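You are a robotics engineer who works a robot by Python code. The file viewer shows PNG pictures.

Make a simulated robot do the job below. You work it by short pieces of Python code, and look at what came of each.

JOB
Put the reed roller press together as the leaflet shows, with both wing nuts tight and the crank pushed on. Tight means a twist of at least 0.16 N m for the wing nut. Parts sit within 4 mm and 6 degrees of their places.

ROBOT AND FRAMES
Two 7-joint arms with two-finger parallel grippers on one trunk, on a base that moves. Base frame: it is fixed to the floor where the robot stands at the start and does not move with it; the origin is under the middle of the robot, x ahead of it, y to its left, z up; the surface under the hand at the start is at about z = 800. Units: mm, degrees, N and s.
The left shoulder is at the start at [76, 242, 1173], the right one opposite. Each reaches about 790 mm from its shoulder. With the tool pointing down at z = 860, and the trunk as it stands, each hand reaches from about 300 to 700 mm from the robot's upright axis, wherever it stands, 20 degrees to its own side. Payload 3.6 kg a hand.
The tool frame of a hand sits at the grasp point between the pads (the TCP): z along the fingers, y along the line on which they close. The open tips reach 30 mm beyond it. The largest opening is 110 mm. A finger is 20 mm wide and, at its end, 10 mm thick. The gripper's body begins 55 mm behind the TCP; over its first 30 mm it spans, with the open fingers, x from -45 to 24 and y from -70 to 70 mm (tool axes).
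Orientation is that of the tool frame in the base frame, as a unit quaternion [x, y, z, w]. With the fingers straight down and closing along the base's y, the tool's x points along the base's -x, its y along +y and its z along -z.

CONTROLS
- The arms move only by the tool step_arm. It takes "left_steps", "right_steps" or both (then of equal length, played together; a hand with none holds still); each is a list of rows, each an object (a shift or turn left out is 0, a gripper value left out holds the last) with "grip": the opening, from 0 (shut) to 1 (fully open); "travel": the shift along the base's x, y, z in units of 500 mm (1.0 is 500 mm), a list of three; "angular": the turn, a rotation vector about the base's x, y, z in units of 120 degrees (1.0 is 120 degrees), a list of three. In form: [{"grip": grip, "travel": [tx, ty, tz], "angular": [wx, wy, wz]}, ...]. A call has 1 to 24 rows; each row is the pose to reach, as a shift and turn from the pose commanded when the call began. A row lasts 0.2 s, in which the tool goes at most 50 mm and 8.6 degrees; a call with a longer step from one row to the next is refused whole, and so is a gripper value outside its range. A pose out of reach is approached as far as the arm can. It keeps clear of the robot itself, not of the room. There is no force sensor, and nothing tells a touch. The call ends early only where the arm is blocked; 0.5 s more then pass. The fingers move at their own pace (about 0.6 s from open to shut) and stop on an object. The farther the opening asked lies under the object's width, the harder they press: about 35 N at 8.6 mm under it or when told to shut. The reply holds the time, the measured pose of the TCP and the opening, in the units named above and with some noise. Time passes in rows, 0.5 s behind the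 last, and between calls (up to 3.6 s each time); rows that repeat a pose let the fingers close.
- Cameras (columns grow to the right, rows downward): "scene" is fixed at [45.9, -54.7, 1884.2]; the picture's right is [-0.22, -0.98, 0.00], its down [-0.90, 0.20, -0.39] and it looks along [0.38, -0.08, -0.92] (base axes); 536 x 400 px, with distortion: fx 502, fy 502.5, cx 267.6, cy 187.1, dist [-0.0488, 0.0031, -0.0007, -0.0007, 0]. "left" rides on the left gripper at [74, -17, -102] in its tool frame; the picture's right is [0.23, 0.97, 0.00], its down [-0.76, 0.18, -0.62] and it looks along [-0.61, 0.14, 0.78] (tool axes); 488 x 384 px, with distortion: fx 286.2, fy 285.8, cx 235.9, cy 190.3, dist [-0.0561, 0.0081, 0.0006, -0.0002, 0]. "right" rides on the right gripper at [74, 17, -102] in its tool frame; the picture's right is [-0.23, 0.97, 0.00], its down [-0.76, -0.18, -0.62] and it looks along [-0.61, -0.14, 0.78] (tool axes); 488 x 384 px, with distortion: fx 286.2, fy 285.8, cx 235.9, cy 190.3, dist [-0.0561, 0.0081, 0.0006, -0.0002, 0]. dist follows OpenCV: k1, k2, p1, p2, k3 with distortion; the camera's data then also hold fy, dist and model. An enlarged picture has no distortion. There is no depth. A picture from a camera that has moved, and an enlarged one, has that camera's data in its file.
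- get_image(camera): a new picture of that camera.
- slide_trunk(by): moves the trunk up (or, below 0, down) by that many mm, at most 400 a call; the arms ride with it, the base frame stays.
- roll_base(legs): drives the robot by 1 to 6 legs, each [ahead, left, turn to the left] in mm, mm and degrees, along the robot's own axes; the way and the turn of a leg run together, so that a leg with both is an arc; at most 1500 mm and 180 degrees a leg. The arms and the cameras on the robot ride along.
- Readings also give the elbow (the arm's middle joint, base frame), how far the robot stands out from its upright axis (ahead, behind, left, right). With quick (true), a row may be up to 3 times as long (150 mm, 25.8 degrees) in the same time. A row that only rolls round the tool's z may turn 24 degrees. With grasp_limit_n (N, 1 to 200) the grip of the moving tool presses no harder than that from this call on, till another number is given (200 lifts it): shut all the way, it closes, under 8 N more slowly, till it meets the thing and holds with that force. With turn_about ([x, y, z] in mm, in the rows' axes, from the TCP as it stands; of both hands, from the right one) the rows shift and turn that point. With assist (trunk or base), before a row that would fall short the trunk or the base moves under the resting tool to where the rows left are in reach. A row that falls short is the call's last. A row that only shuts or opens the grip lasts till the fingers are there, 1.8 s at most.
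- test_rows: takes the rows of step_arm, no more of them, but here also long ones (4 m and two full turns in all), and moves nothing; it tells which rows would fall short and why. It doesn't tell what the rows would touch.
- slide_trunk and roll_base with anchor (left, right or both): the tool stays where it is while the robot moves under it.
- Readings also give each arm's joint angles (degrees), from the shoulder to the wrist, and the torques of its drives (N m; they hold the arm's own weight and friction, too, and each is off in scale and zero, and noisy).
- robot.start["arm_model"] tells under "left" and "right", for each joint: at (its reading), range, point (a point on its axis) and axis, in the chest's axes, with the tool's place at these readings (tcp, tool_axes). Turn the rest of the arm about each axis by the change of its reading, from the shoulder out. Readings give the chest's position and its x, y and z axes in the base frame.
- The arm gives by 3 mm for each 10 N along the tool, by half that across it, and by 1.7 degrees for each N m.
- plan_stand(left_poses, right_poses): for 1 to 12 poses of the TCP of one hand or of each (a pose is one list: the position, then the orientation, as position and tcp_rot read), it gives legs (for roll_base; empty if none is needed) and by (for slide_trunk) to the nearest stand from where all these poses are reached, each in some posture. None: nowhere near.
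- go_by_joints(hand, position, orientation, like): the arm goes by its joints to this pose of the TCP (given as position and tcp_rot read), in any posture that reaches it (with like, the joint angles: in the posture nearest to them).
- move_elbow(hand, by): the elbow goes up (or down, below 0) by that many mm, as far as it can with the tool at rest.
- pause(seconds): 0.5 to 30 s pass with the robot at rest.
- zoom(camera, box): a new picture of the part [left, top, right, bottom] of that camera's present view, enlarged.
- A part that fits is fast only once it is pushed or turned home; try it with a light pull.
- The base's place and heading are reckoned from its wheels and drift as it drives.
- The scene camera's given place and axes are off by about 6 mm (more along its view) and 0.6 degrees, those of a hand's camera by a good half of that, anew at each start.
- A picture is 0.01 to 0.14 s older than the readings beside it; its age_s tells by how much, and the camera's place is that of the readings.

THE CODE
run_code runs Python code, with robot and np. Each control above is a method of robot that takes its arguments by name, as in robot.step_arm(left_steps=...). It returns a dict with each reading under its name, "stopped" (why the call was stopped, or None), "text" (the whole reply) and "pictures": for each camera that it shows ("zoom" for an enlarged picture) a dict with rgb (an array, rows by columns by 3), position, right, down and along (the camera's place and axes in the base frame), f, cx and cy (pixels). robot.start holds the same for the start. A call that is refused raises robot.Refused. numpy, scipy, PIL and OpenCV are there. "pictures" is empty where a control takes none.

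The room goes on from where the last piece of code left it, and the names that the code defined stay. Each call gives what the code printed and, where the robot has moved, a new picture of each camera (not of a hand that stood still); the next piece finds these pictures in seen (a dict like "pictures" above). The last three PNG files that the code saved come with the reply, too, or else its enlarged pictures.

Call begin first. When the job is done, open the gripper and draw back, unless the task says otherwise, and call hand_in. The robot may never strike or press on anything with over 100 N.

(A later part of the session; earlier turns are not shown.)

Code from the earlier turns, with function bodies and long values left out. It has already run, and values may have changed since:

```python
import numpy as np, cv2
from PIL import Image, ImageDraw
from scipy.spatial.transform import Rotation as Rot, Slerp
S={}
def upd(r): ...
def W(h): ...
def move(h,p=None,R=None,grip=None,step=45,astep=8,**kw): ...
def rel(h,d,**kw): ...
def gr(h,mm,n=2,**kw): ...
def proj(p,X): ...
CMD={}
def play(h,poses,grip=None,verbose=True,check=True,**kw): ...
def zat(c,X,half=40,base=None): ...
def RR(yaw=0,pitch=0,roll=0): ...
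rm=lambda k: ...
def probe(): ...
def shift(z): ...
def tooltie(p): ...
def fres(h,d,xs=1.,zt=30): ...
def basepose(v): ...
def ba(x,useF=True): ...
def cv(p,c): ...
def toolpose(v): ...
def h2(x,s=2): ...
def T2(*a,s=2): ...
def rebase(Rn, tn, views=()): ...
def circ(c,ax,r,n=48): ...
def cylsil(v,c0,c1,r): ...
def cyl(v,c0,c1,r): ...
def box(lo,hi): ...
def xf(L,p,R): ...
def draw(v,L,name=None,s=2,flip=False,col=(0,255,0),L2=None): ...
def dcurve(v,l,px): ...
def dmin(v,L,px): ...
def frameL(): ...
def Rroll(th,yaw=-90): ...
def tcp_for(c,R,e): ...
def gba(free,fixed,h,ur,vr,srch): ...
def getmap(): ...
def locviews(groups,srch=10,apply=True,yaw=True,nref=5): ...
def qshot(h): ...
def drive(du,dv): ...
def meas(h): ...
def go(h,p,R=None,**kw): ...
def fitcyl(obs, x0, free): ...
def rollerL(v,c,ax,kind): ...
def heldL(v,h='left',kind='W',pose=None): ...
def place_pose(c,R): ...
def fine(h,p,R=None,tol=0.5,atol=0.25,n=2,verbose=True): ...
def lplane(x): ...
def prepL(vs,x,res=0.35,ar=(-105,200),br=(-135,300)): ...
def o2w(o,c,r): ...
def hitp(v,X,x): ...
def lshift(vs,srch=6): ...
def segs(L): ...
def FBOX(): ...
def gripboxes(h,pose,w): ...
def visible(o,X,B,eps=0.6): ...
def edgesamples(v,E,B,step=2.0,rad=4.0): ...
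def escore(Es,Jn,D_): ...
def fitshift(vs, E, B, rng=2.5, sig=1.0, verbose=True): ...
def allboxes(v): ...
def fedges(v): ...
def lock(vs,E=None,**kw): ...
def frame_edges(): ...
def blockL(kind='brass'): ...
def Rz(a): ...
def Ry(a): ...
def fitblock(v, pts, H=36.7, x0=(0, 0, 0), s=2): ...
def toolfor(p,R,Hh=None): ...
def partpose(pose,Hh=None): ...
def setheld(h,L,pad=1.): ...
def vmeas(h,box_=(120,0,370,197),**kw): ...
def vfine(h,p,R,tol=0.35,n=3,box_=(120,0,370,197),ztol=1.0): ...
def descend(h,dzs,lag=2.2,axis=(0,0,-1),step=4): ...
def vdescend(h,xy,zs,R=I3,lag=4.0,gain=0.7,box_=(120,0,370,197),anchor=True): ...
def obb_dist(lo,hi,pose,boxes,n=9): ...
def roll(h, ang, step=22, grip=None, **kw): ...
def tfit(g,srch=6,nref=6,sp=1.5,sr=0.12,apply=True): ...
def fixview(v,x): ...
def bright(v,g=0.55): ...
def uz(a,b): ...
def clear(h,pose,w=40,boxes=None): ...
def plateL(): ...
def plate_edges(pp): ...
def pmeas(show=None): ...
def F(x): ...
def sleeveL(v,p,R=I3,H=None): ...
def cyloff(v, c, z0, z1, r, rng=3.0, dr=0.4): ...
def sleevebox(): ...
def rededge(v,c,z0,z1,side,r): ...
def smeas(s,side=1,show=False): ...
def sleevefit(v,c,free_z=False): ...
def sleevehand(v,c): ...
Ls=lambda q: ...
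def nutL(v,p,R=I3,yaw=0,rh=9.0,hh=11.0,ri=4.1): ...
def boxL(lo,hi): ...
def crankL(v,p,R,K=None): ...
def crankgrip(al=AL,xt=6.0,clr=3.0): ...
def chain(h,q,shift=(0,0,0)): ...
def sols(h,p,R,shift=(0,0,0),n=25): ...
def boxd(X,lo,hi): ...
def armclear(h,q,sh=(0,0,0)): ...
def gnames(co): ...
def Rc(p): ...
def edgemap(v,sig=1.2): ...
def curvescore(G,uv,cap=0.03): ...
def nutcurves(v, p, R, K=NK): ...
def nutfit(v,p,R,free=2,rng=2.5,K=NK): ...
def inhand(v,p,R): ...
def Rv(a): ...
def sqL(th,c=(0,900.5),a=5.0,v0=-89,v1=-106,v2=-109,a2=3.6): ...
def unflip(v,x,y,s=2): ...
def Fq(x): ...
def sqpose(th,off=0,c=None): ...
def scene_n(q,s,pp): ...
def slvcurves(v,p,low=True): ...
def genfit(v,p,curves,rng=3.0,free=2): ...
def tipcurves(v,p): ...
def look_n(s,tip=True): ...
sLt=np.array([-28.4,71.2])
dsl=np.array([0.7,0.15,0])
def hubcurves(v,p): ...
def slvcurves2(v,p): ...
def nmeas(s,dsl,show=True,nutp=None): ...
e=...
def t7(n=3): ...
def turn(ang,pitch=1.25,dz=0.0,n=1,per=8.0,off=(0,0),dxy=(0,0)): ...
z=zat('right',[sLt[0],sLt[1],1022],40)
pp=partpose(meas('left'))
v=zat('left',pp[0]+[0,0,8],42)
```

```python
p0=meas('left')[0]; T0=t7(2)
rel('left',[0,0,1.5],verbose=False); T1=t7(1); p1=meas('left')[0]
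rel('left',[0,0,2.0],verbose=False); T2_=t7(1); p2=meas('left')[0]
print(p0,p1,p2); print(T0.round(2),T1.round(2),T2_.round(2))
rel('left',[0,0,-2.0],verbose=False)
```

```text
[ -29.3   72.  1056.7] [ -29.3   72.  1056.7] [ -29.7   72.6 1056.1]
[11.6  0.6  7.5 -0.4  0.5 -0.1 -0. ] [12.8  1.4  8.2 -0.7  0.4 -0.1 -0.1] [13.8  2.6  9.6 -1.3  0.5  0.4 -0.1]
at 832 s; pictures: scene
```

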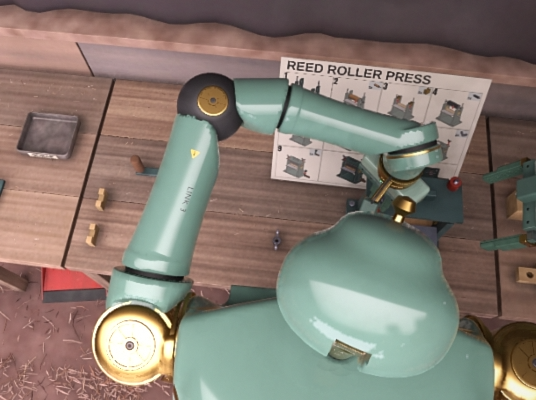

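```python
WP=np.array([[6,10],[13.5,22],[21,22.6],[23.8,19],[24,12],[10,1.]])
def wingL(p,R):
    return [p+R.apply(np.c_[s*WP[:,0],np.full(len(WP),t),WP[:,1]]) for s in (1,-1) for t in (-2,2)]
def wingyaw(v,p,R,rng=40):
    G=edgemap(v,1.5); dens=lambda c:np.vstack([np.linspace(c[i],c[i+1],10)[:-1] for i in range(2)])
    H_i,W_i=v['rgb'].shape[:2]
    def sc(a):
        out=[]
        for c in wingL(p,R*Rz(a)):
            uv=np.array(proj(v,dens(c))); out.append(curvescore(G,uv))
        return np.concatenate(out).mean()
    A=np.arange(-rng,rng+.1,0.5); s=np.array([sc(a) for a in A]); return A[s.argmax()],s.max()
def yawof(R): x=R.apply([-1.,0,0]); return np.degrees(np.arctan2(x[1],x[0]))
def nutlook(zn=33.5,show=True):
    pose=meas('left'); pn=pose[0]+pose[1].apply([0,0,zn]); Rn_=pose[1]*RR(0).inv(); v=zat('left',pn+[0,0,14],62)
    q,s1=nutfit(v,pn,Rn_,rng=2.5); a,s2=wingyaw(v,q,Rn_); ih=pose[1].inv().apply(q-pose[0])
    if show: draw(v,wingL(q,Rn_*Rz(a))+nutcurves(v,q,Rn_),'a.png',s=1)
    print('  nut in hand',ih.round(1).tolist(),'wing angle %.1f'%a,'sc %.2f %.2f'%(s1,s2)); return ih,a,v
ST={'xy':np.array([-28.8,71.4]),'z':1056.6}
def regrip(back,lim=20,dz=0.0):
    upd(robot.pause(seconds=0.5)); pm,Rm=meas('left'); ST['z']=pm[2]+dz; y0=yawof(Rm)
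    gr('left',34,n=3); pm,Rm=meas('left'); CMD['left']=(pm,Rm)
    move('left',np.r_[ST['xy'],ST['z']+28],RR(y0),step=10,verbose=False)
    roll('left',-back); Rn_=RR(y0+back)
    move('left',np.r_[ST['xy'],ST['z']+6],Rn_,step=8,verbose=False)
    fine('left',np.r_[ST['xy'],ST['z']],Rn_,tol=0.6,atol=0.5,n=2)
def close(lim=20):
    gr('left',21,n=1); gr('left',0,n=5,grasp_limit_n=lim)
nutlook()
regrip(180); ih,a,v=nutlook()
```

```text
nut in hand [-1.3, 0.3, 33.5] wing angle -0.5 sc 1.71 1.45
left pos [ -30.9   71.6 1054.8] err [-0.6  1.9 -1.8] rot err [ 0.2 -0.1  0. ] w 33.7 J [ 115.6   -6.2 -100.4   93.8  -99.6   92.2 -157.8]
left fine [ -28.7   72.3 1055. ] left err [ 0.1  0.9 -1.2] [0.12, -0.1, -0.15] n 2 w 33.7
  nut in hand [0.8, -0.0, 33.5] wing angle 1.5 sc 2.57 1.71
at 841 s; pictures: scene, left, a.png
```

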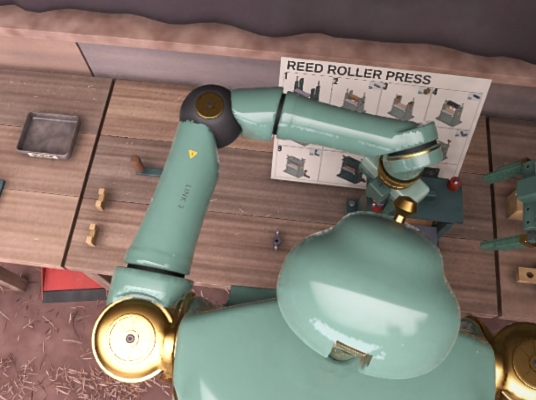

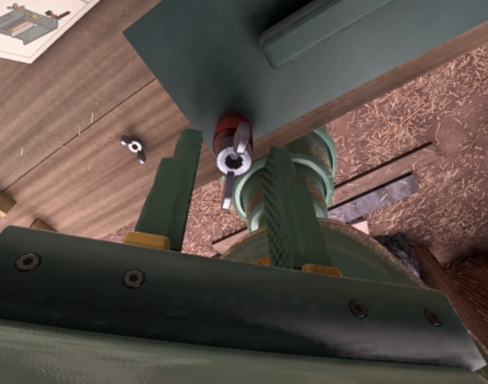

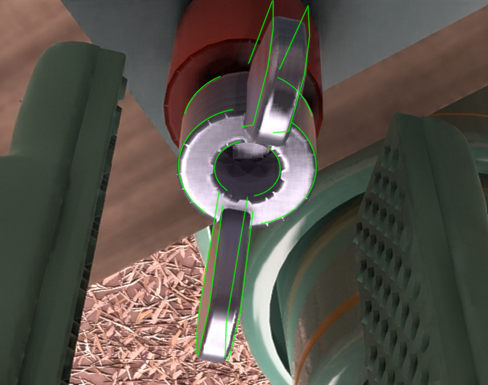

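```python
ST['zn']=1023.1
def centre(n=3,zh=33.3):
    for i in range(n+1):
        upd(robot.pause(seconds=0.6)); pm,Rm=meas('left'); ih,a,v=nutlook(pm[2]-ST['zn'],show=False); d=Rm.apply(ih-[0,0,zh])
        if (np.abs(ih[:2]).max()<0.7 and -0.6<ih[2]-zh<1.2) or i==n: break
        rel('left',d*0.6,verbose=False)
    return ih,a
def grip_n(lim=20):
    ih,a=centre(); close(lim); upd(robot.pause(seconds=0.5)); pm,Rm=meas('left'); CMD['left']=(pm,Rm); ih2,a,v=nutlook(pm[2]-ST['zn']); ST['off']=ih2[:2].copy(); ST['off'][1]=0; ST['a0']=a; ST['zh']=ih2[2]; ST['T0']=t7(2)[6]; print('T7 zero',ST['T0'].round(2),'w',W('left'))
def regrip(back):
    upd(robot.pause(seconds=0.5)); pm,Rm=meas('left'); y0=yawof(Rm); zt_=ST['zn']+33.3
    gr('left',34,n=3); pm,Rm=meas('left'); CMD['left']=(pm,Rm)
    move('left',np.r_[ST['xy'],zt_+29],RR(y0),step=10,verbose=False)
    roll('left',-back); Rn_=RR(y0+back)
    move('left',np.r_[ST['xy'],zt_+6],Rn_,step=8,verbose=False)
    fine('left',np.r_[ST['xy'],zt_+0.5],Rn_,tol=0.8,atol=0.5,n=1,verbose=False)
def stroke(steps,lim=0.2):
    for ang in steps:
        a,b=turn(ang,off=ST['off']); ST['zn']-=1.25*ang/360; ST['tot']=ST.get('tot',315)+ang
        if a-ST['T0']<-lim: print('torque'); return False
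    return True
def rview(s,name='b.png',sc=1):
    z=zat('right',[s[0],s[1],1022],40); Image.fromarray(cv2.resize(bright(z,0.7)['rgb'][::-1,::-1],None,fx=sc,fy=sc)).save(name); return z
grip_n(); stroke([45]); nutlook(ST['zh']); rview(sLt,'c.png')
regrip(180); grip_n(); stroke([60,60,60]); nutlook(ST['zh']); rview(sLt,'b.png',2); print(ST)
```

```text
nut in hand [1.6, -0.2, 31.9] wing angle 1.0 sc 2.58 1.79
  nut in hand [-0.3, 0.1, 32.6] wing angle 1.0 sc 2.56 1.80
  nut in hand [-0.3, 0.2, 32.6] wing angle 1.0 sc 2.57 1.76
  nut in hand [0.9, 0.2, 32.7] wing angle 1.0 sc 2.54 1.83
left pos [ -26.5   71.3 1056.8] err [ 1.7 -0.5  0.1] rot err [-0.3 -0.1  0.2] w 21.0 J [ 106.    -5.1  -92.2   93.4 -114.2  104.3   18.6]
left pos [ -28.3   70.6 1056. ] err [-0.1 -1.1 -0.7] rot err [-0.4  0.   0.2] w 17.0 J [ 106.    -5.   -92.2   93.6 -114.2  104.2   18.7]
  nut in hand [0.3, -0.3, 33.1] wing angle 1.0 sc 2.52 1.74
T7 zero -0.05 w 17.0
J7  -24.5 pos [-27.9, 69.9, 1056.4] d [0.4, -1.4, 0.4] rotlag [0.0, -0.1, -0.2] T7 -0.11/0.06 T [14.4, 2.3, 9.3, -1.6, -0.4, -0.5] w 17.0 
  nut in hand [-0.5, 0.2, 33.1] wing angle 0.0 sc 2.31 1.60
left pos [ -28.7   70.3 1056.4] err [-0.4 -1.1  0.3] rot err [ 0.2 -0.2 -0.3] w 33.7 J [ 109.7   -5.5  -95.6   93.3 -108.3   99.3  -25.1]
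  nut in hand [0.5, 0.4, 33.4] wing angle 1.5 sc 2.18 1.33
left pos [ -28.7   70.  1056.4] err [ 0.5 -0.7  0.1] rot err [-0.  -0.   0.2] w 21.1 J [  94.5   -5.8  -81.5   93.4 -134.5  122.9  144.8]
left pos [ -28.6   69.7 1056.3] err [ 0.6 -1.   0. ] rot err [ 0.1 -0.1  0.4] w 16.7 J [  94.5   -5.9  -81.6   93.3 -134.6  122.9  145.1]
  nut in hand [0.8, -0.1, 33.2] wing angle 1.5 sc 2.18 1.44
T7 zero -0.05 w 16.7
J7   90.8 pos [-28.8, 70.9, 1056.7] d [0.7, -0.1, 0.7] rotlag [-0.1, 0.1, 0.4] T7 -0.04/-0.08 T [12.8, -0.4, 8.2, 1.2, 0.8, 0.5] w 16.7 
J7   34.1 pos [-29.9, 72.0, 1056.9] d [-0.4, 0.2, 1.1] rotlag [-0.2, -0.1, 0.1] T7 0.05/0.02 T [13.9, 1.7, 8.9, -0.7, -0.2, 0.2] w 16.4 
J7  -24.1 pos [-28.7, 73.3, 1056.9] d [0.1, 1.1, 1.3] rotlag [0.0, -0.2, 0.0] T7 -0.01/-0.01 T [13.9, 1.0, 9.4, -0.5, 0.3, -0.2] w 16.0 
  nut in hand [2.1, 0.1, 33.2] wing angle 23.0 sc 2.02 1.94
{'xy': array([-28.8,  71.4]), 'z': np.float64(1056.1507436661304), 'zn': 1022.3187499999999, 'off': array([0.8, 0. ]), 'a0': np.float64(1.5), 'zh': np.float64(33.24888914338987), 'T0': np.float64(-0.049999999999999996), 'tot': 540}
at 871 s; pictures: scene, left, c.png, a.png, b.png
```

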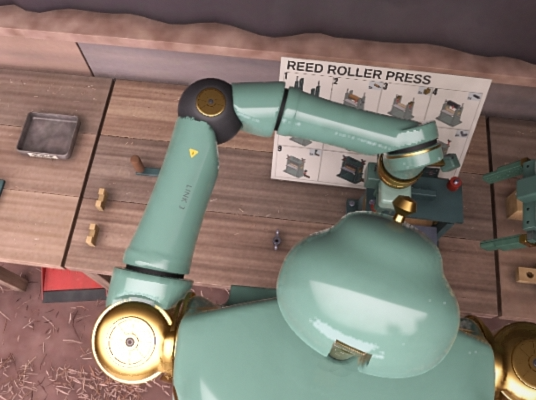

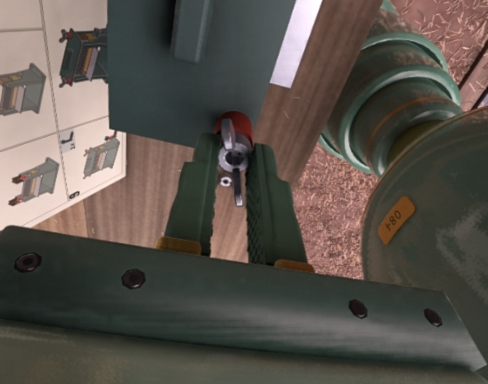

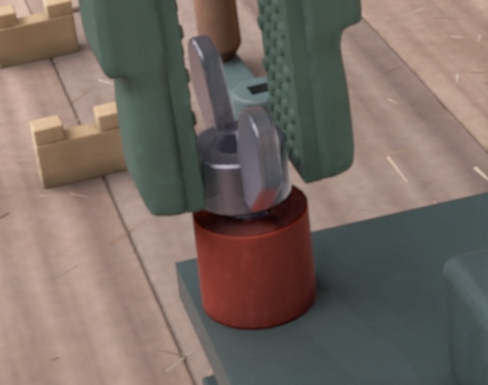

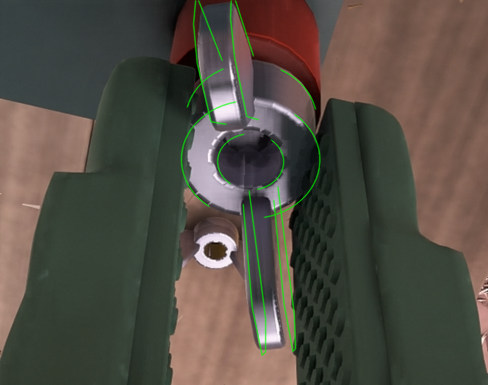

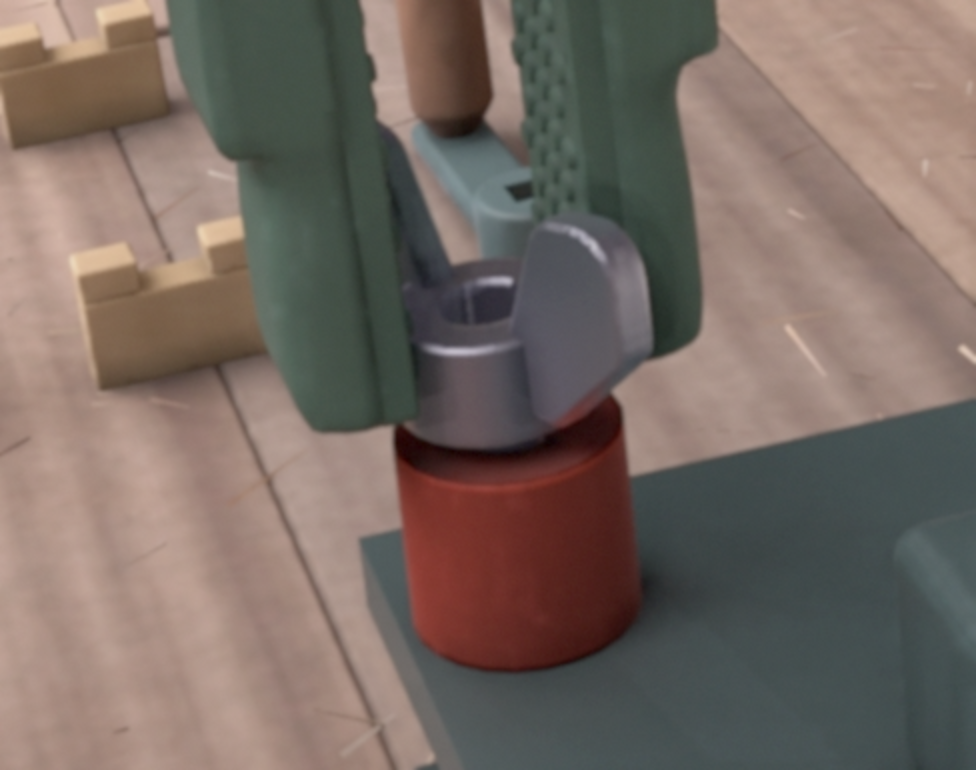

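```python
ZH=32.2
def centre(n=3):
    for i in range(n+1):
        upd(robot.pause(seconds=0.6)); pm,Rm=meas('left'); ih,a,v=nutlook(pm[2]-ST['zn'],show=False); d=Rm.apply(ih-[0,0,ZH])
        if (np.abs(ih[:2]).max()<0.8 and -0.7<ih[2]-ZH<0.7) or i==n: break
        rel('left',d*0.6,verbose=False)
    return ih,a
def regrip(back):
    upd(robot.pause(seconds=0.5)); pm,Rm=meas('left'); y0=yawof(Rm); zt_=ST['zn']+ZH
    gr('left',36,n=3,grasp_limit_n=200); pm,Rm=meas('left'); CMD['left']=(pm,Rm)
    move('left',np.r_[ST['xy'],zt_+30],RR(y0),step=10,verbose=False)
    roll('left',-back); Rn_=RR(y0+back)
    move('left',np.r_[ST['xy'],zt_+6],Rn_,step=8,verbose=False)
    fine('left',np.r_[ST['xy'],zt_+0.5],Rn_,tol=0.8,atol=0.5,n=1,verbose=False)
stroke([22]); ih,a,v=nutlook(ST['zh']); ST['tot']-=a; ST['zn']+=1.25*a/360
regrip(180+a); grip_n(200); rview(sLt,'c.png',2); stroke([45,45,45,45]); ih,a,v=nutlook(ST['zh']); rview(sLt,'b.png',2); print(ST)
```

```text
J7  -45.6 pos [-28.2, 72.6, 1056.0] d [0.4, 0.4, 0.5] rotlag [-0.0, -0.3, 0.0] T7 -0.03/0.05 T [14.0, 1.2, 9.0, -0.7, 0.3, -0.1] w 16.0 
  nut in hand [2.5, -0.3, 33.2] wing angle 22.5 sc 2.01 1.85
left pos [ -29.2   72.4 1056.4] err [-0.6  0.2  0.9] rot err [ 0.3 -0.  -0. ] w 36.0 J [ 112.2   -5.7  -97.7   93.5 -104.7   96.6  -45.6]
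  nut in hand [0.6, -0.1, 32.9] wing angle 1.0 sc 2.13 1.18
  nut in hand [0.1, -0.5, 31.1] wing angle -0.5 sc 2.17 1.23
  nut in hand [-1.0, 0.2, 32.5] wing angle 1.0 sc 2.12 1.19
  nut in hand [-1.0, 0.3, 32.5] wing angle 1.0 sc 2.10 1.20
left pos [ -30.5   73.2 1054.6] err [-0.5  1.9 -0.7] rot err [ 0.  -0.1  0. ] w 21.2 J [  95.8   -5.4  -83.9   93.9 -131.2  119.   148.3]
left pos [ -28.7   72.8 1055. ] err [ 1.3  1.5 -0.3] rot err [ 0.  -0.1  0. ] w 16.8 J [  95.9   -5.4  -83.9   93.7 -131.3  118.9  148.2]
  nut in hand [-0.2, -0.2, 32.3] wing angle -1.5 sc 1.96 1.27
T7 zero -0.04 w 16.8
J7  107.6 pos [-28.2, 72.1, 1055.0] d [0.8, -0.1, 0.5] rotlag [-0.1, -0.0, -0.3] T7 -0.08/-0.11 T [12.3, -1.6, 8.1, 2.1, 1.5, 0.8] w 16.8 
J7   65.1 pos [-27.1, 71.2, 1055.0] d [1.8, -0.9, 0.7] rotlag [0.1, 0.4, 0.0] T7 -0.05/-0.04 T [12.2, -1.5, 8.0, 1.7, 1.4, 0.8] w 16.8 
J7   21.8 pos [-28.3, 70.6, 1054.5] d [0.7, -1.3, 0.3] rotlag [0.4, 0.4, -0.0] T7 -0.07/0.01 T [12.8, -0.4, 7.8, 1.6, 1.2, 1.0] w 16.8 
J7  -22.1 pos [-28.7, 70.0, 1054.6] d [0.4, -1.9, 0.6] rotlag [0.4, -0.1, 0.1] T7 -0.12/-0.10 T [12.2, 0.1, 8.1, 0.5, 0.9, 0.5] w 16.8 
  nut in hand [-0.5, 0.3, 32.3] wing angle 0.5 sc 2.27 1.60
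{'xy': array([-28.8,  71.4]), 'z': np.float64(1056.1507436661304), 'zn': np.float64(1021.695486111111), 'off': array([-0.2,  0. ]), 'a0': np.float64(-1.5), 'zh': np.float64(32.29021340314017), 'T0': np.float64(-0.04), 'tot': np.float64(719.5)}
at 896 s; pictures: scene, c.png, a.png, b.png
```

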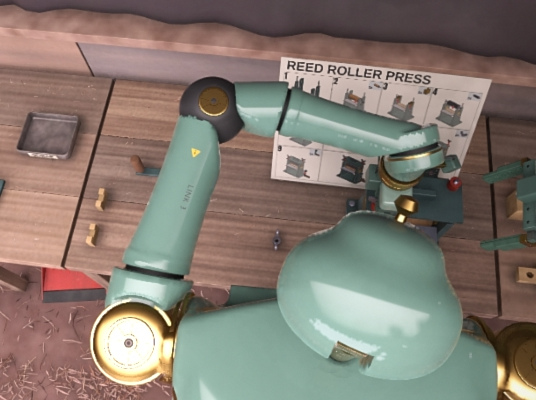

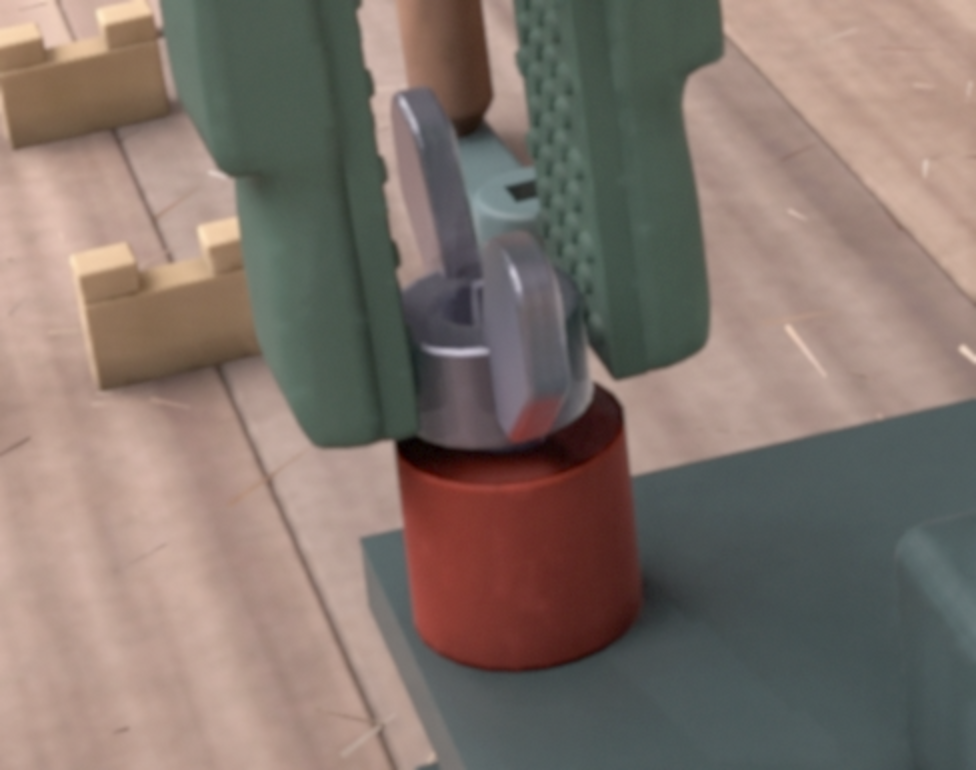

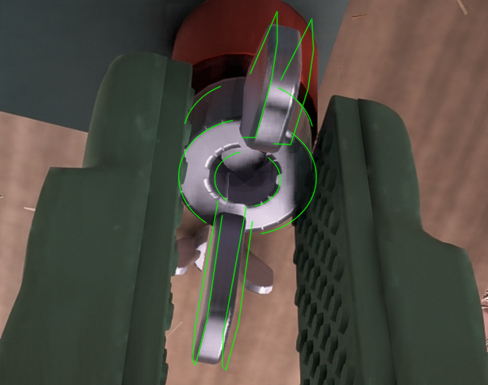

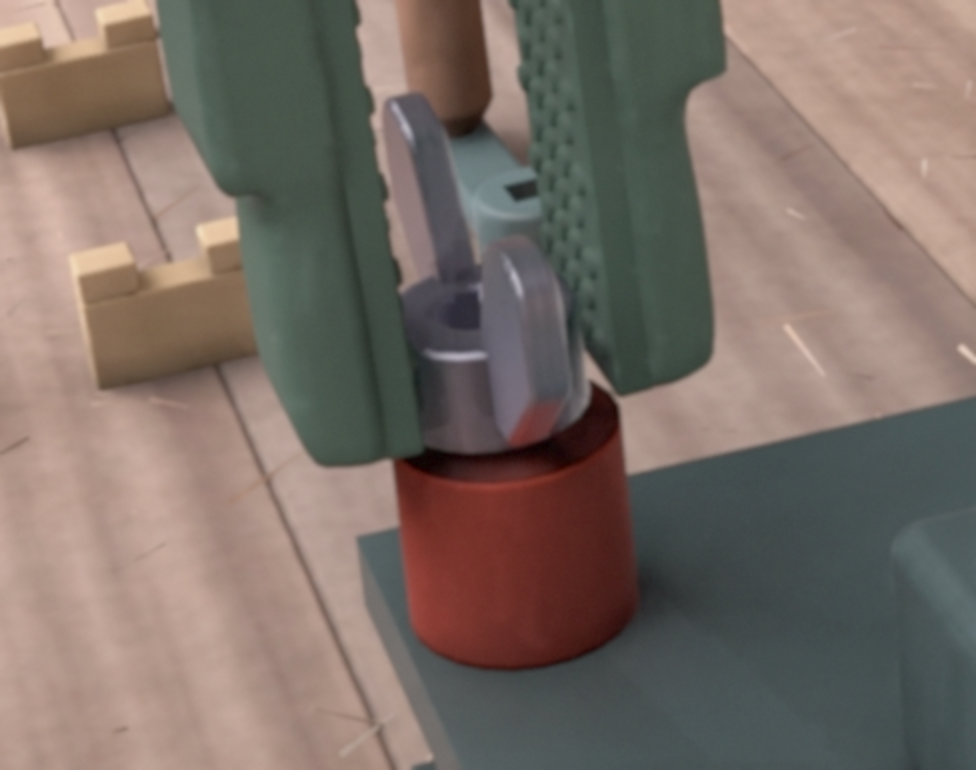

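```python
ST['zn']-=1.6; ZH=33.0
def cycle(steps,img_=None):
    ih,a,v=nutlook(ST['zh'],show=False); sl=a-ST['a0']; ST['tot']-=sl; ST['zn']+=1.25*sl/360
    regrip(180+a); grip_n(200); ok=stroke(steps); ih,a,v=nutlook(ST['zh']); print('slip %.1f tot %.0f'%(a-ST['a0'],ST['tot']))
    if img_: rview(sCur,img_,2)
    return ok and abs(a-ST['a0'])<8
sCur=sLt
ok=cycle([60,60,60],'c.png')
if ok: ok=cycle([45,45,45,45],'b.png')
```

```text
nut in hand [-0.5, 0.3, 32.3] wing angle 0.5 sc 2.27 1.60
left pos [ -30.7   70.8 1054.7] err [-1.6 -1.   0.7] rot err [ 0.1 -0.4 -0.2] w 35.8 J [ 111.    -5.9  -98.    94.  -106.3   96.2  -21.9]
  nut in hand [0.2, -0.2, 32.4] wing angle 0.0 sc 2.13 1.22
left pos [ -28.4   70.4 1054. ] err [ 0.5 -1.3  1.5] rot err [ 0.1 -0.1 -0. ] w 21.1 J [  97.    -5.5  -85.4   92.9 -128.4  116.4  149.4]
left pos [ -28.9   70.3 1053.9] err [-0.  -1.3  1.4] rot err [ 0.1 -0.1 -0. ] w 16.9 J [  97.    -5.5  -85.4   93.  -128.4  116.4  149.4]
  nut in hand [-0.2, 0.2, 34.4] wing angle 0.5 sc 1.97 1.43
T7 zero -0.01 w 16.9
J7   94.1 pos [-29.4, 71.6, 1054.0] d [-1.5, 0.4, -0.3] rotlag [-0.2, 0.1, 0.1] T7 -0.11/-0.04 T [13.3, 0.6, 7.8, 0.4, 0.3, 0.5] w 16.9 
J7   36.4 pos [-28.2, 71.4, 1054.0] d [-0.2, 0.5, -0.1] rotlag [-0.1, -0.0, 0.2] T7 -0.10/-0.08 T [13.1, 1.2, 7.8, -0.1, 0.4, 0.4] w 16.9 
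J7  -22.5 pos [-28.5, 70.8, 1053.0] d [-0.5, -0.0, -0.8] rotlag [0.0, -0.1, 0.0] T7 -0.05/-0.02 T [13.4, 1.9, 7.8, -1.4, -0.3, -0.2] w 16.9 
  nut in hand [-0.9, 0.8, 34.4] wing angle -3.0 sc 2.18 1.56
slip -3.5 tot 898
  nut in hand [-0.9, 0.7, 34.4] wing angle -3.0 sc 2.19 1.55
left pos [ -27.7   71.1 1051.8] err [ 0.3  0.2 -2. ] rot err [ 0.1 -0.   0. ] w 36.1 J [ 110.8   -6.   -98.2   92.9 -105.5   96.1  -22.6]
  nut in hand [-0.2, -0.0, 33.7] wing angle 3.5 sc 2.18 1.46
  nut in hand [0.0, 0.5, 33.6] wing angle 3.5 sc 2.17 1.38
left pos [ -29.9   71.4 1052.3] err [-1.3 -0.8 -0.4] rot err [ 0.  0. -0.] w 20.6 J [  99.4   -5.1  -87.7   93.5 -123.9  112.1  149. ]
left pos [ -28.4   71.7 1052.4] err [ 0.2 -0.5 -0.3] rot err [ 0.1 -0.1 -0. ] w 16.8 J [  99.4   -5.1  -87.8   93.4 -123.9  112.1  148.9]
  nut in hand [-0.1, 0.0, 32.4] wing angle 3.5 sc 2.11 1.46
T7 zero -0.03 w 16.8
J7  106.8 pos [-28.2, 71.5, 1052.4] d [0.1, -0.1, 0.7] rotlag [0.0, 0.0, -0.1] T7 -0.01/-0.03 T [13.8, -0.4, 9.4, 0.2, 0.3, -0.1] w 16.8 
J7   63.4 pos [-27.7, 71.5, 1052.8] d [0.5, -0.1, 1.3] rotlag [0.1, 0.1, -0.1] T7 -0.11/-0.02 T [14.3, 0.3, 9.4, -0.4, 0.3, -0.2] w 16.8 
J7   19.4 pos [-28.2, 71.2, 1051.6] d [0.0, -0.3, 0.3] rotlag [0.1, -0.1, 0.2] T7 -0.10/-0.02 T [14.3, 2.9, 8.1, -1.6, -0.1, 0.2] w 16.8 
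J7  -24.3 pos [-28.4, 71.1, 1051.1] d [-0.0, -0.4, -0.1] rotlag [0.3, -0.2, -0.1] T7 -0.03/-0.03 T [13.8, 1.3, 9.5, -1.3, 0.2, -0.2] w 16.8 
  nut in hand [-0.7, 0.4, 32.4] wing angle 2.0 sc 2.23 1.65
slip -1.5 tot 1081
at 938 s; pictures: scene, c.png, a.png, b.png
```

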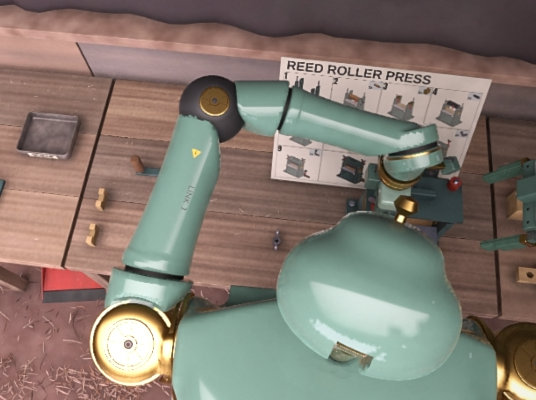

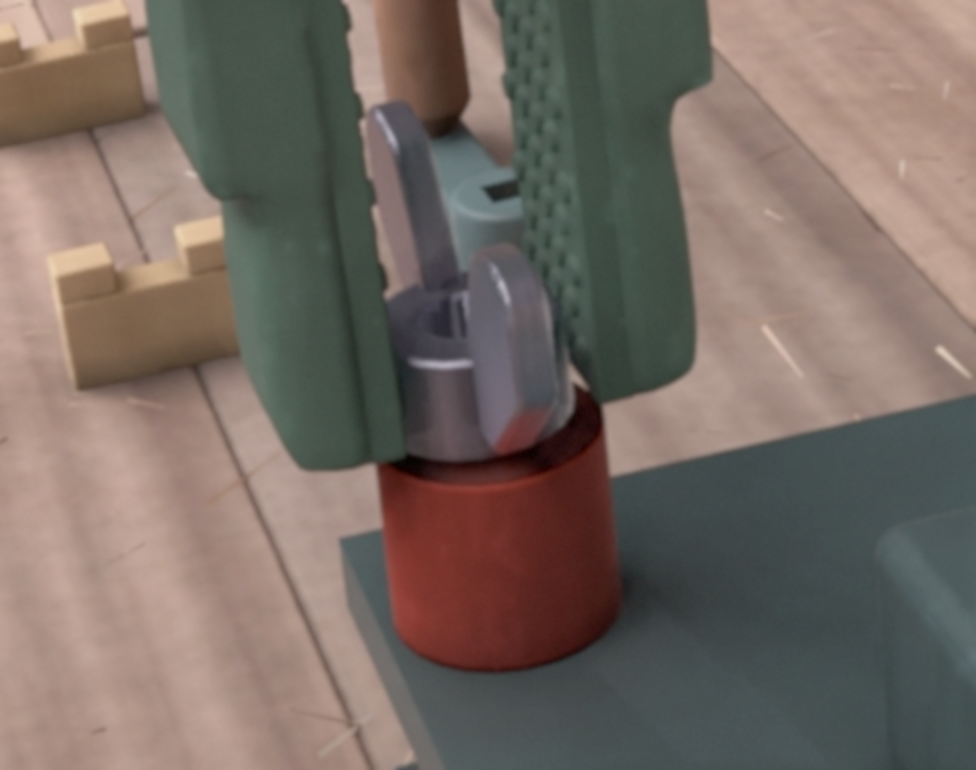

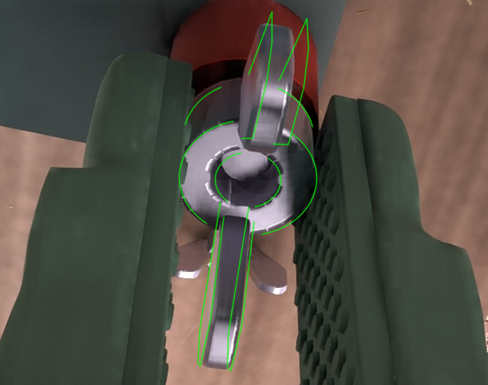

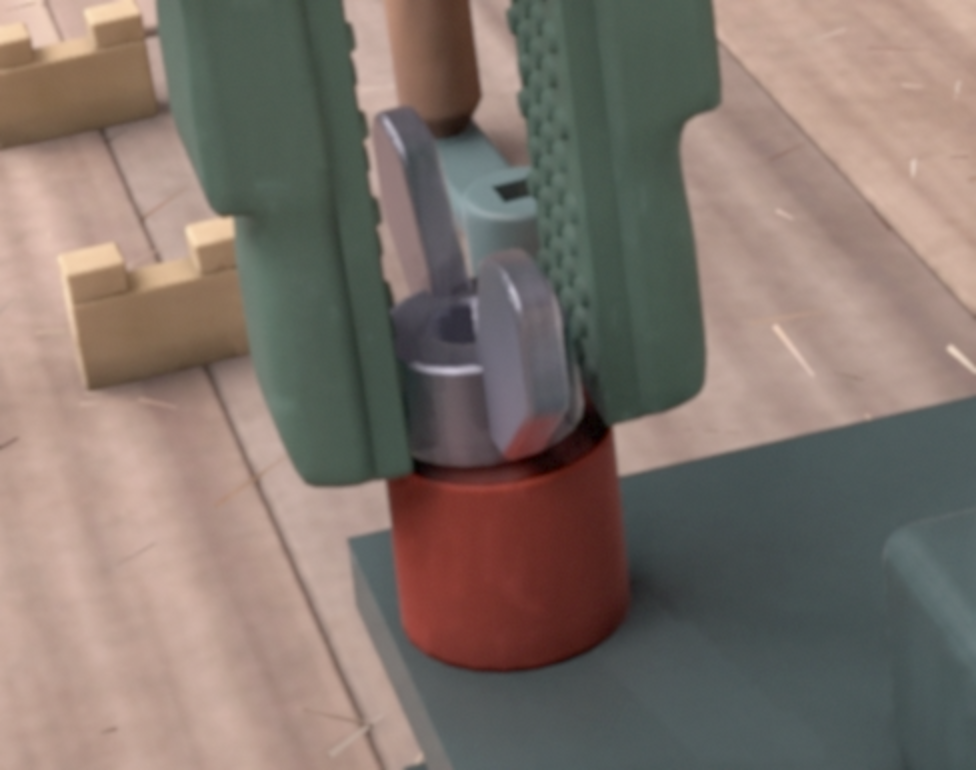

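```python
ZH=33.3
def stroke(steps,lim=0.14):
    for ang in steps:
        a,b=turn(ang,off=ST['off']); ST['zn']-=1.25*ang/360; ST['tot']=ST.get('tot',315)+ang
        if a-ST['T0']<-lim: print('torque'); return False
    return True
ok=cycle([30]*6,'c.png')
if ok: ok=cycle([15]*12,'b.png')
```

```text
nut in hand [-0.7, 0.4, 32.4] wing angle 2.0 sc 2.23 1.65
left pos [ -29.3   70.1 1051.6] err [-1.  -1.4  0.4] rot err [ 0.2 -0.3  0.2] w 35.7 J [ 112.4   -6.4  -99.8   93.2 -103.1   93.7  -24.3]
  nut in hand [0.6, 0.1, 34.8] wing angle 3.0 sc 1.99 1.27
  nut in hand [0.1, -0.0, 32.8] wing angle 1.0 sc 2.10 1.26
left pos [ -28.9   70.8 1050.9] err [-0.1  0.6 -1.8] rot err [ 0.  0. -0.] w 20.8 J [ 100.2   -5.1  -88.9   93.6 -122.3  110.1  152.4]
left pos [ -28.3   70.8 1050.9] err [ 0.6  0.5 -1.8] rot err [ 0.2  0.1 -0. ] w 16.9 J [ 100.3   -5.1  -88.9   93.5 -122.3  110.1  152.3]
  nut in hand [0.5, 0.0, 32.4] wing angle 1.5 sc 2.04 1.47
T7 zero -0.06 w 16.9
J7  124.0 pos [-29.3, 71.1, 1052.3] d [-0.5, -0.0, 1.2] rotlag [-0.0, -0.2, 0.2] T7 -0.08/-0.10 T [13.4, -0.4, 9.0, 0.6, 0.8, 0.4] w 16.9 
J7   95.3 pos [-29.3, 72.1, 1052.5] d [-0.3, 0.8, 1.4] rotlag [-0.0, -0.3, 0.3] T7 -0.10/-0.15 T [13.6, -0.1, 9.2, 0.6, 0.8, 0.4] w 16.9 
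J7   66.2 pos [-29.3, 71.7, 1051.8] d [-0.2, 0.1, 0.9] rotlag [0.0, -0.2, 0.3] T7 -0.05/-0.07 T [13.6, 1.8, 8.9, -0.4, 0.4, 0.4] w 16.9 
J7   37.0 pos [-28.7, 71.6, 1051.2] d [0.3, -0.2, 0.4] rotlag [0.0, -0.1, 0.3] T7 -0.05/-0.09 T [14.5, 0.6, 9.1, 0.0, 0.8, 0.6] w 16.9 
J7    7.8 pos [-28.4, 71.8, 1052.0] d [0.4, -0.2, 1.3] rotlag [0.1, -0.1, -0.1] T7 0.02/-0.03 T [13.7, 1.7, 8.3, -0.3, 0.4, 0.4] w 16.9 
J7  -21.7 pos [-29.0, 72.1, 1051.5] d [-0.4, -0.0, 0.9] rotlag [0.2, 0.0, 0.0] T7 -0.03/-0.06 T [12.9, 1.9, 7.5, -0.5, 0.5, 0.5] w 16.9 
  nut in hand [-0.0, 0.6, 32.4] wing angle -1.5 sc 2.28 1.52
slip -3.0 tot 1262
  nut in hand [-0.0, 0.4, 32.4] wing angle 0.5 sc 2.27 1.67
left pos [ -29.1   72.4 1050.4] err [-0.5  0.3 -0.2] rot err [-0.1 -0.  -0.2] w 35.9 J [ 112.2   -5.8 -100.1   93.9 -103.    92.8  -21.7]
  nut in hand [-0.5, 0.4, 34.7] wing angle 1.0 sc 2.13 1.25
  nut in hand [0.0, -0.1, 32.8] wing angle 1.0 sc 2.14 1.23
left pos [ -28.5   70.  1052. ] err [-0.5 -1.1 -0.1] rot err [ 0. -0. -0.] w 20.8 J [ 102.5   -5.4  -90.7   93.1 -119.   107.7  153.5]
left pos [ -29.    70.3 1051.9] err [-0.9 -0.8 -0.2] rot err [ 0.   0.1 -0.1] w 16.8 J [ 102.4   -5.2  -90.7   93.2 -118.9  107.7  153.4]
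  nut in hand [-0.1, 0.0, 33.5] wing angle 1.5 sc 2.05 1.39
T7 zero -0.02 w 16.8
J7  139.4 pos [-29.1, 71.1, 1051.9] d [-0.5, 0.0, 0.2] rotlag [0.1, 0.0, -0.3] T7 -0.09/-0.06 T [14.0, 1.1, 8.5, -0.8, -0.3, -0.3] w 16.8 
J7  125.4 pos [-28.7, 71.2, 1051.5] d [-0.0, 0.1, -0.2] rotlag [-0.0, -0.0, -0.4] T7 -0.11/-0.07 T [13.5, 1.0, 6.5, -0.8, -0.2, 0.2] w 16.8 
J7  110.9 pos [-29.0, 71.0, 1051.8] d [-0.4, -0.1, 0.3] rotlag [-0.1, -0.2, -0.4] T7 -0.04/-0.09 T [13.2, 2.7, 6.6, -1.3, -0.5, 0.0] w 16.8 
J7   96.5 pos [-28.6, 71.9, 1051.4] d [-0.0, 0.8, -0.1] rotlag [-0.0, -0.0, -0.5] T7 -0.11/-0.06 T [13.1, 1.3, 7.4, -0.9, -0.2, -0.4] w 16.8 
J7   82.0 pos [-28.7, 71.2, 1051.8] d [-0.1, 0.1, 0.3] rotlag [-0.1, 0.0, -0.4] T7 -0.08/-0.02 T [12.6, 2.0, 6.7, -1.3, -0.2, 0.1] w 16.8 
J7   67.3 pos [-28.7, 71.2, 1051.5] d [-0.1, 0.1, 0.1] rotlag [0.2, -0.1, -0.5] T7 -0.08/0.01 T [13.3, 1.7, 8.1, -1.5, -0.2, -0.3] w 16.8 
J7   52.8 pos [-28.9, 71.5, 1051.1] d [-0.3, 0.5, -0.2] rotlag [0.1, 0.0, -0.4] T7 -0.11/-0.05 T [13.5, 2.9, 7.2, -0.9, -0.2, 0.2] w 16.8 
J7   38.2 pos [-28.9, 71.6, 1051.3] d [-0.3, 0.5, 0.0] rotlag [0.1, 0.2, -0.4] T7 -0.08/-0.03 T [13.2, 2.9, 7.2, -1.0, -0.1, 0.2] w 16.8 
J7   23.7 pos [-29.0, 71.6, 1051.4] d [-0.4, 0.6, 0.1] rotlag [0.2, 0.2, -0.5] T7 -0.02/-0.05 T [13.0, 2.5, 6.6, -1.2, -0.3, 0.2] w 16.8 
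J7    8.5 pos [-28.5, 71.9, 1051.1] d [0.1, 0.9, -0.1] rotlag [0.2, 0.1, -0.1] T7 -0.13/-0.06 T [13.3, 3.5, 7.0, -1.3, -0.2, 0.3] w 16.8 
J7   -6.6 pos [-28.3, 71.5, 1051.2] d [0.3, 0.5, -0.0] rotlag [-0.0, -0.2, -0.4] T7 -0.20/-0.06 T [13.6, 3.6, 6.7, -2.3, -0.7, 0.1] w 16.8 
J7  -21.6 pos [-28.0, 72.1, 1050.7] d [0.6, 1.1, -0.5] rotlag [-0.2, -0.2, -0.4] T7 -0.03/-0.02 T [13.8, 3.7, 6.9, -2.4, -0.7, -0.2] w 16.1 
  nut in hand [-0.3, 0.8, 33.5] wing angle 35.5 sc 2.25 1.63
slip 34.0 tot 1444
at 991 s; pictures: scene, c.png, a.png, b.png
```

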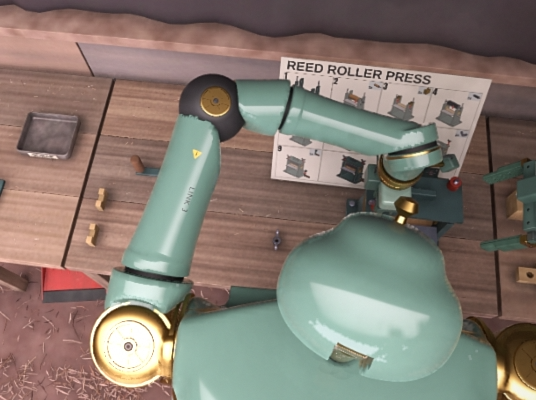

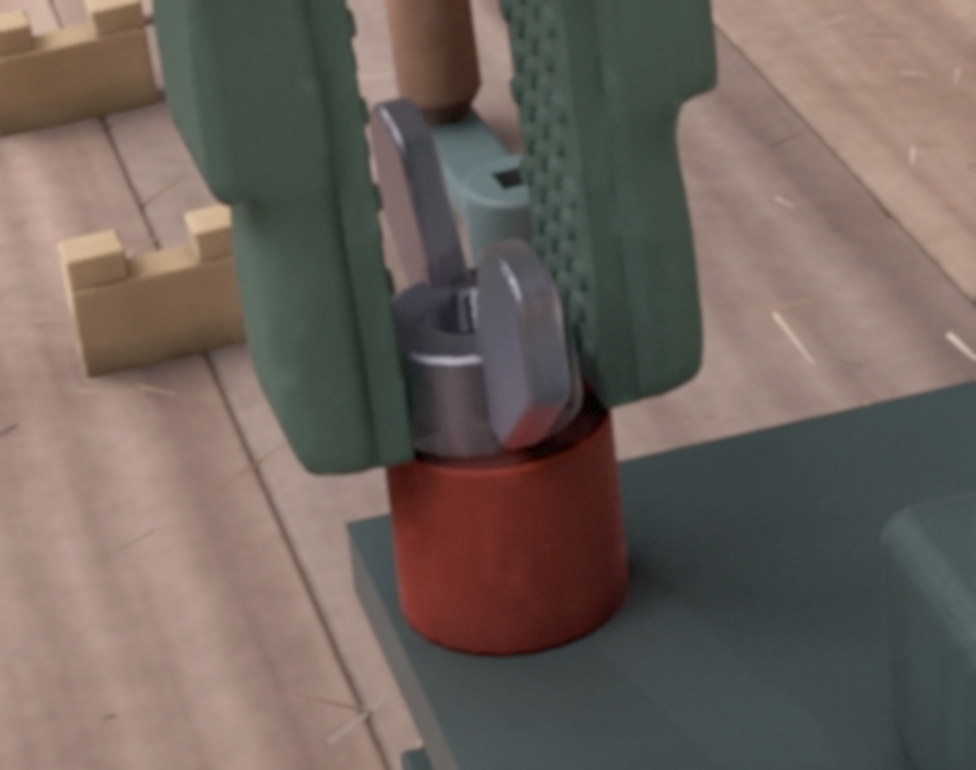

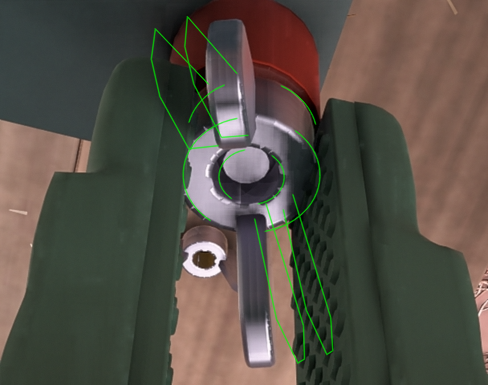

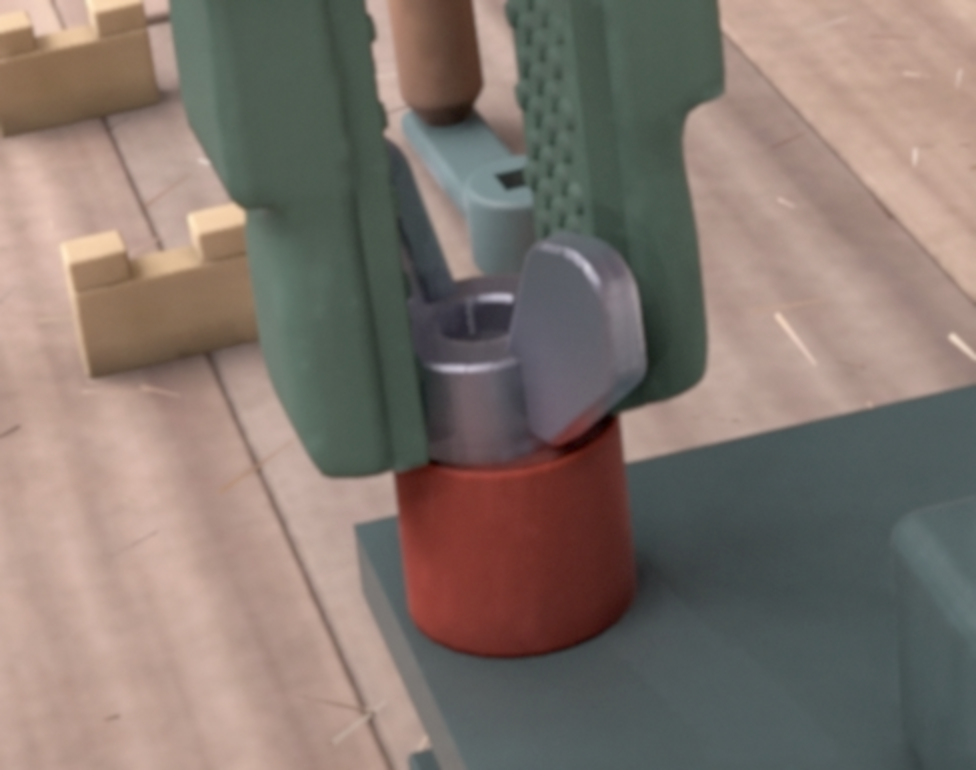

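```python
def wingyaw(v,p,R,rng=(-15,45)):
    G=edgemap(v,1.3)
    def sc(a):
        out=[]; Ra=R*Rz(a)
        # far wing: inner slope and top, both faces; near wing: top only
        for s,seg in ((1,[(7,12),(13.5,22),(21,22.6)]),(-1,[(13.5,22),(17,22.5),(21,22.6)])):
            for t in (-1.9,1.9):
                c=np.array([[s*x,t,z] for x,z in seg]); c=np.vstack([np.linspace(c[i],c[i+1],10)[:-1] for i in range(2)])
                out.append(curvescore(G,np.array(proj(v,p+Ra.apply(c)))))
        return np.concatenate(out).mean()
    A=np.arange(rng[0],rng[1]+.1,0.5); s=np.array([sc(a) for a in A]); return A[s.argmax()],s.max()
def nutlook(zn=33.5,show=True,fit=True):
    pose=meas('left'); pn=pose[0]+pose[1].apply([0,0,zn]); Rn_=pose[1]*RR(0).inv(); v=zat('left',pn+[0,0,14],62)
    q,s1=nutfit(v,pn,Rn_,rng=2.5) if fit else (pn+pose[1].apply([ST['off'][0],0,0]),0); a,s2=wingyaw(v,q,Rn_); ih=pose[1].inv().apply(q-pose[0])
    if show: draw(v,wingL(q,Rn_*Rz(a))+nutcurves(v,q,Rn_),'a.png',s=1)
    print('  nut in hand',ih.round(1).tolist(),'wing angle %.1f'%a,'abs %.1f'%(yawof(pose[1])+a),'sc %.2f %.2f'%(s1,s2)); return ih,a,v
ih,a,v=nutlook(ST['zh'],fit=False)
ims=[]
for i in range(5):
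    T,lag=turn(4,pitch=0,n=4,per=2,off=ST['off']); ih,a,v=nutlook(ST['zh'],fit=False); ims.append(rview(sLt,'b.png',1)['rgb'][::-1,::-1])
    if T-ST['T0']<-0.25: break
Image.fromarray(np.hstack([ims[0],ims[-1]])).save('b.png')
```

```text
nut in hand [-0.1, -0.0, 33.5] wing angle 20.0 abs 111.5 sc 0.00 2.39
J7  -25.0 pos [-28.2, 72.3, 1051.2] d [0.5, 1.3, 0.1] rotlag [-0.1, -0.3, -1.0] T7 -0.17/-0.12 T [13.8, 3.6, 7.2, -2.5, -0.7, -0.3] w 15.4 
  nut in hand [-0.1, 0.0, 33.5] wing angle 22.5 abs 110.5 sc 0.00 2.48
J7  -28.7 pos [-28.2, 71.1, 1050.2] d [0.5, 0.1, -0.9] rotlag [0.1, 0.2, -0.6] T7 -0.24/-0.15 T [13.7, 4.1, 6.6, -2.0, -0.6, 0.2] w 15.4 
  nut in hand [-0.1, -0.0, 33.5] wing angle 23.5 abs 107.2 sc 0.00 2.42
J7  -33.1 pos [-28.1, 72.0, 1050.5] d [0.6, 1.0, -0.6] rotlag [0.0, 0.0, -0.4] T7 -0.23/-0.19 T [13.4, 3.3, 6.8, -1.3, -0.2, 0.2] w 15.8 
  nut in hand [-0.1, 0.0, 33.5] wing angle 24.5 abs 104.0 sc 0.00 2.43
J7  -36.7 pos [-27.9, 71.7, 1050.8] d [0.8, 0.7, -0.3] rotlag [-0.1, 0.1, -0.9] T7 -0.27/-0.25 T [12.7, 2.6, 6.3, -1.1, -0.3, 0.2] w 15.8 
  nut in hand [-0.1, -0.0, 33.5] wing angle 25.0 abs 101.0 sc 0.00 2.50
J7  -40.3 pos [-27.3, 71.6, 1049.6] d [1.4, 0.6, -1.5] rotlag [0.1, 0.1, -1.0] T7 -0.28/-0.21 T [13.7, 2.3, 7.9, -1.8, -0.4, -0.5] w 15.8 
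  nut in hand [-0.1, -0.0, 33.5] wing angle 25.5 abs 97.6 sc 0.00 2.46
at 1004 s; pictures: scene, left, a.png, b.png
```

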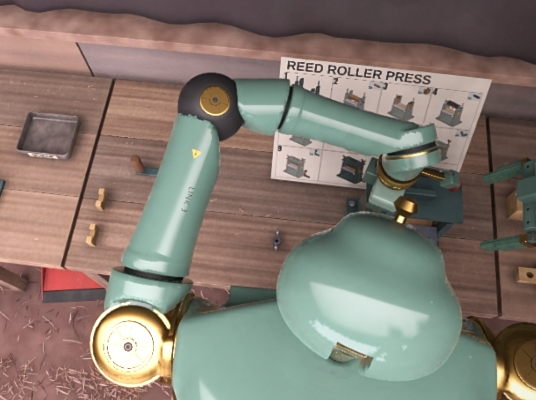

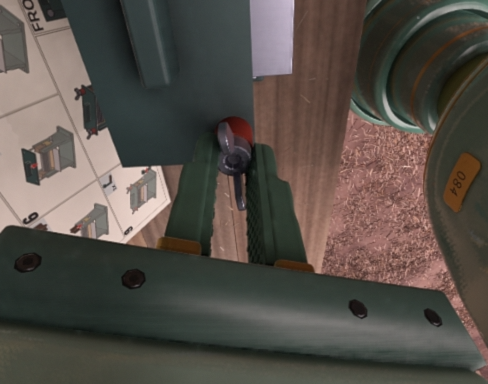

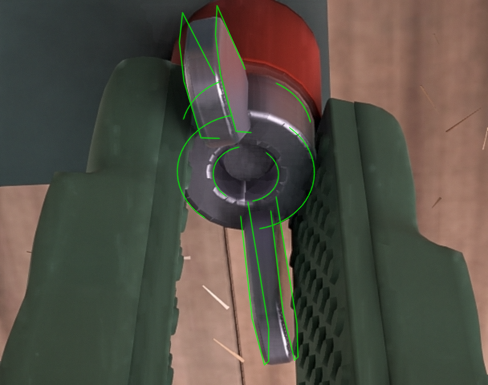

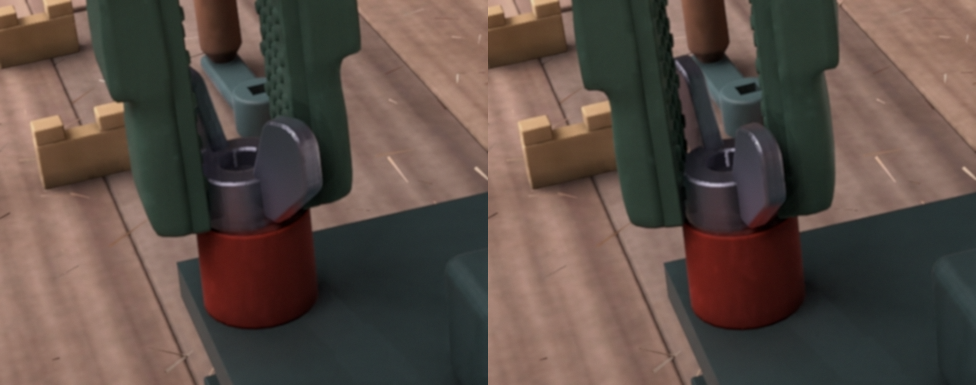

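```python
for i in range(6):
    T,lag=turn(4,pitch=0,n=4,per=2,off=ST['off']); ih,a,v=nutlook(ST['zh'],fit=False)
    if T<-0.35: break
rview(sLt,'b.png',1);
```

```text
J7  -44.3 pos [-27.9, 71.5, 1050.3] d [0.8, 0.5, -0.9] rotlag [0.1, 0.2, -0.9] T7 -0.32/-0.26 T [12.5, 1.4, 7.5, -0.8, -0.0, -0.5] w 15.9 
  nut in hand [-0.1, -0.0, 33.5] wing angle 26.5 abs 94.5 sc 0.00 2.49
J7  -48.4 pos [-27.9, 71.4, 1050.6] d [0.8, 0.4, -0.5] rotlag [0.1, 0.1, -0.8] T7 -0.32/-0.29 T [12.8, 2.4, 7.4, -1.5, -0.3, -0.5] w 15.9 
  nut in hand [-0.1, 0.0, 33.5] wing angle 26.5 abs 90.4 sc 0.00 2.47
J7  -52.4 pos [-27.9, 71.4, 1050.0] d [0.8, 0.4, -1.1] rotlag [0.1, 0.1, -0.9] T7 -0.30/-0.33 T [12.8, 2.4, 7.1, -1.5, -0.4, -0.5] w 16.3 
  nut in hand [-0.1, 0.0, 33.5] wing angle 30.5 abs 90.5 sc 0.00 2.40
J7  -56.1 pos [-28.0, 71.0, 1050.1] d [0.7, -0.0, -1.1] rotlag [0.0, 0.2, -1.2] T7 -0.61/-0.55 T [13.3, 3.4, 6.4, -1.8, -0.8, -0.3] w 16.7 
  nut in hand [-0.1, 0.0, 33.5] wing angle 34.5 abs 90.8 sc 0.00 2.10
at 1015 s; pictures: scene, left, a.png, b.png
```

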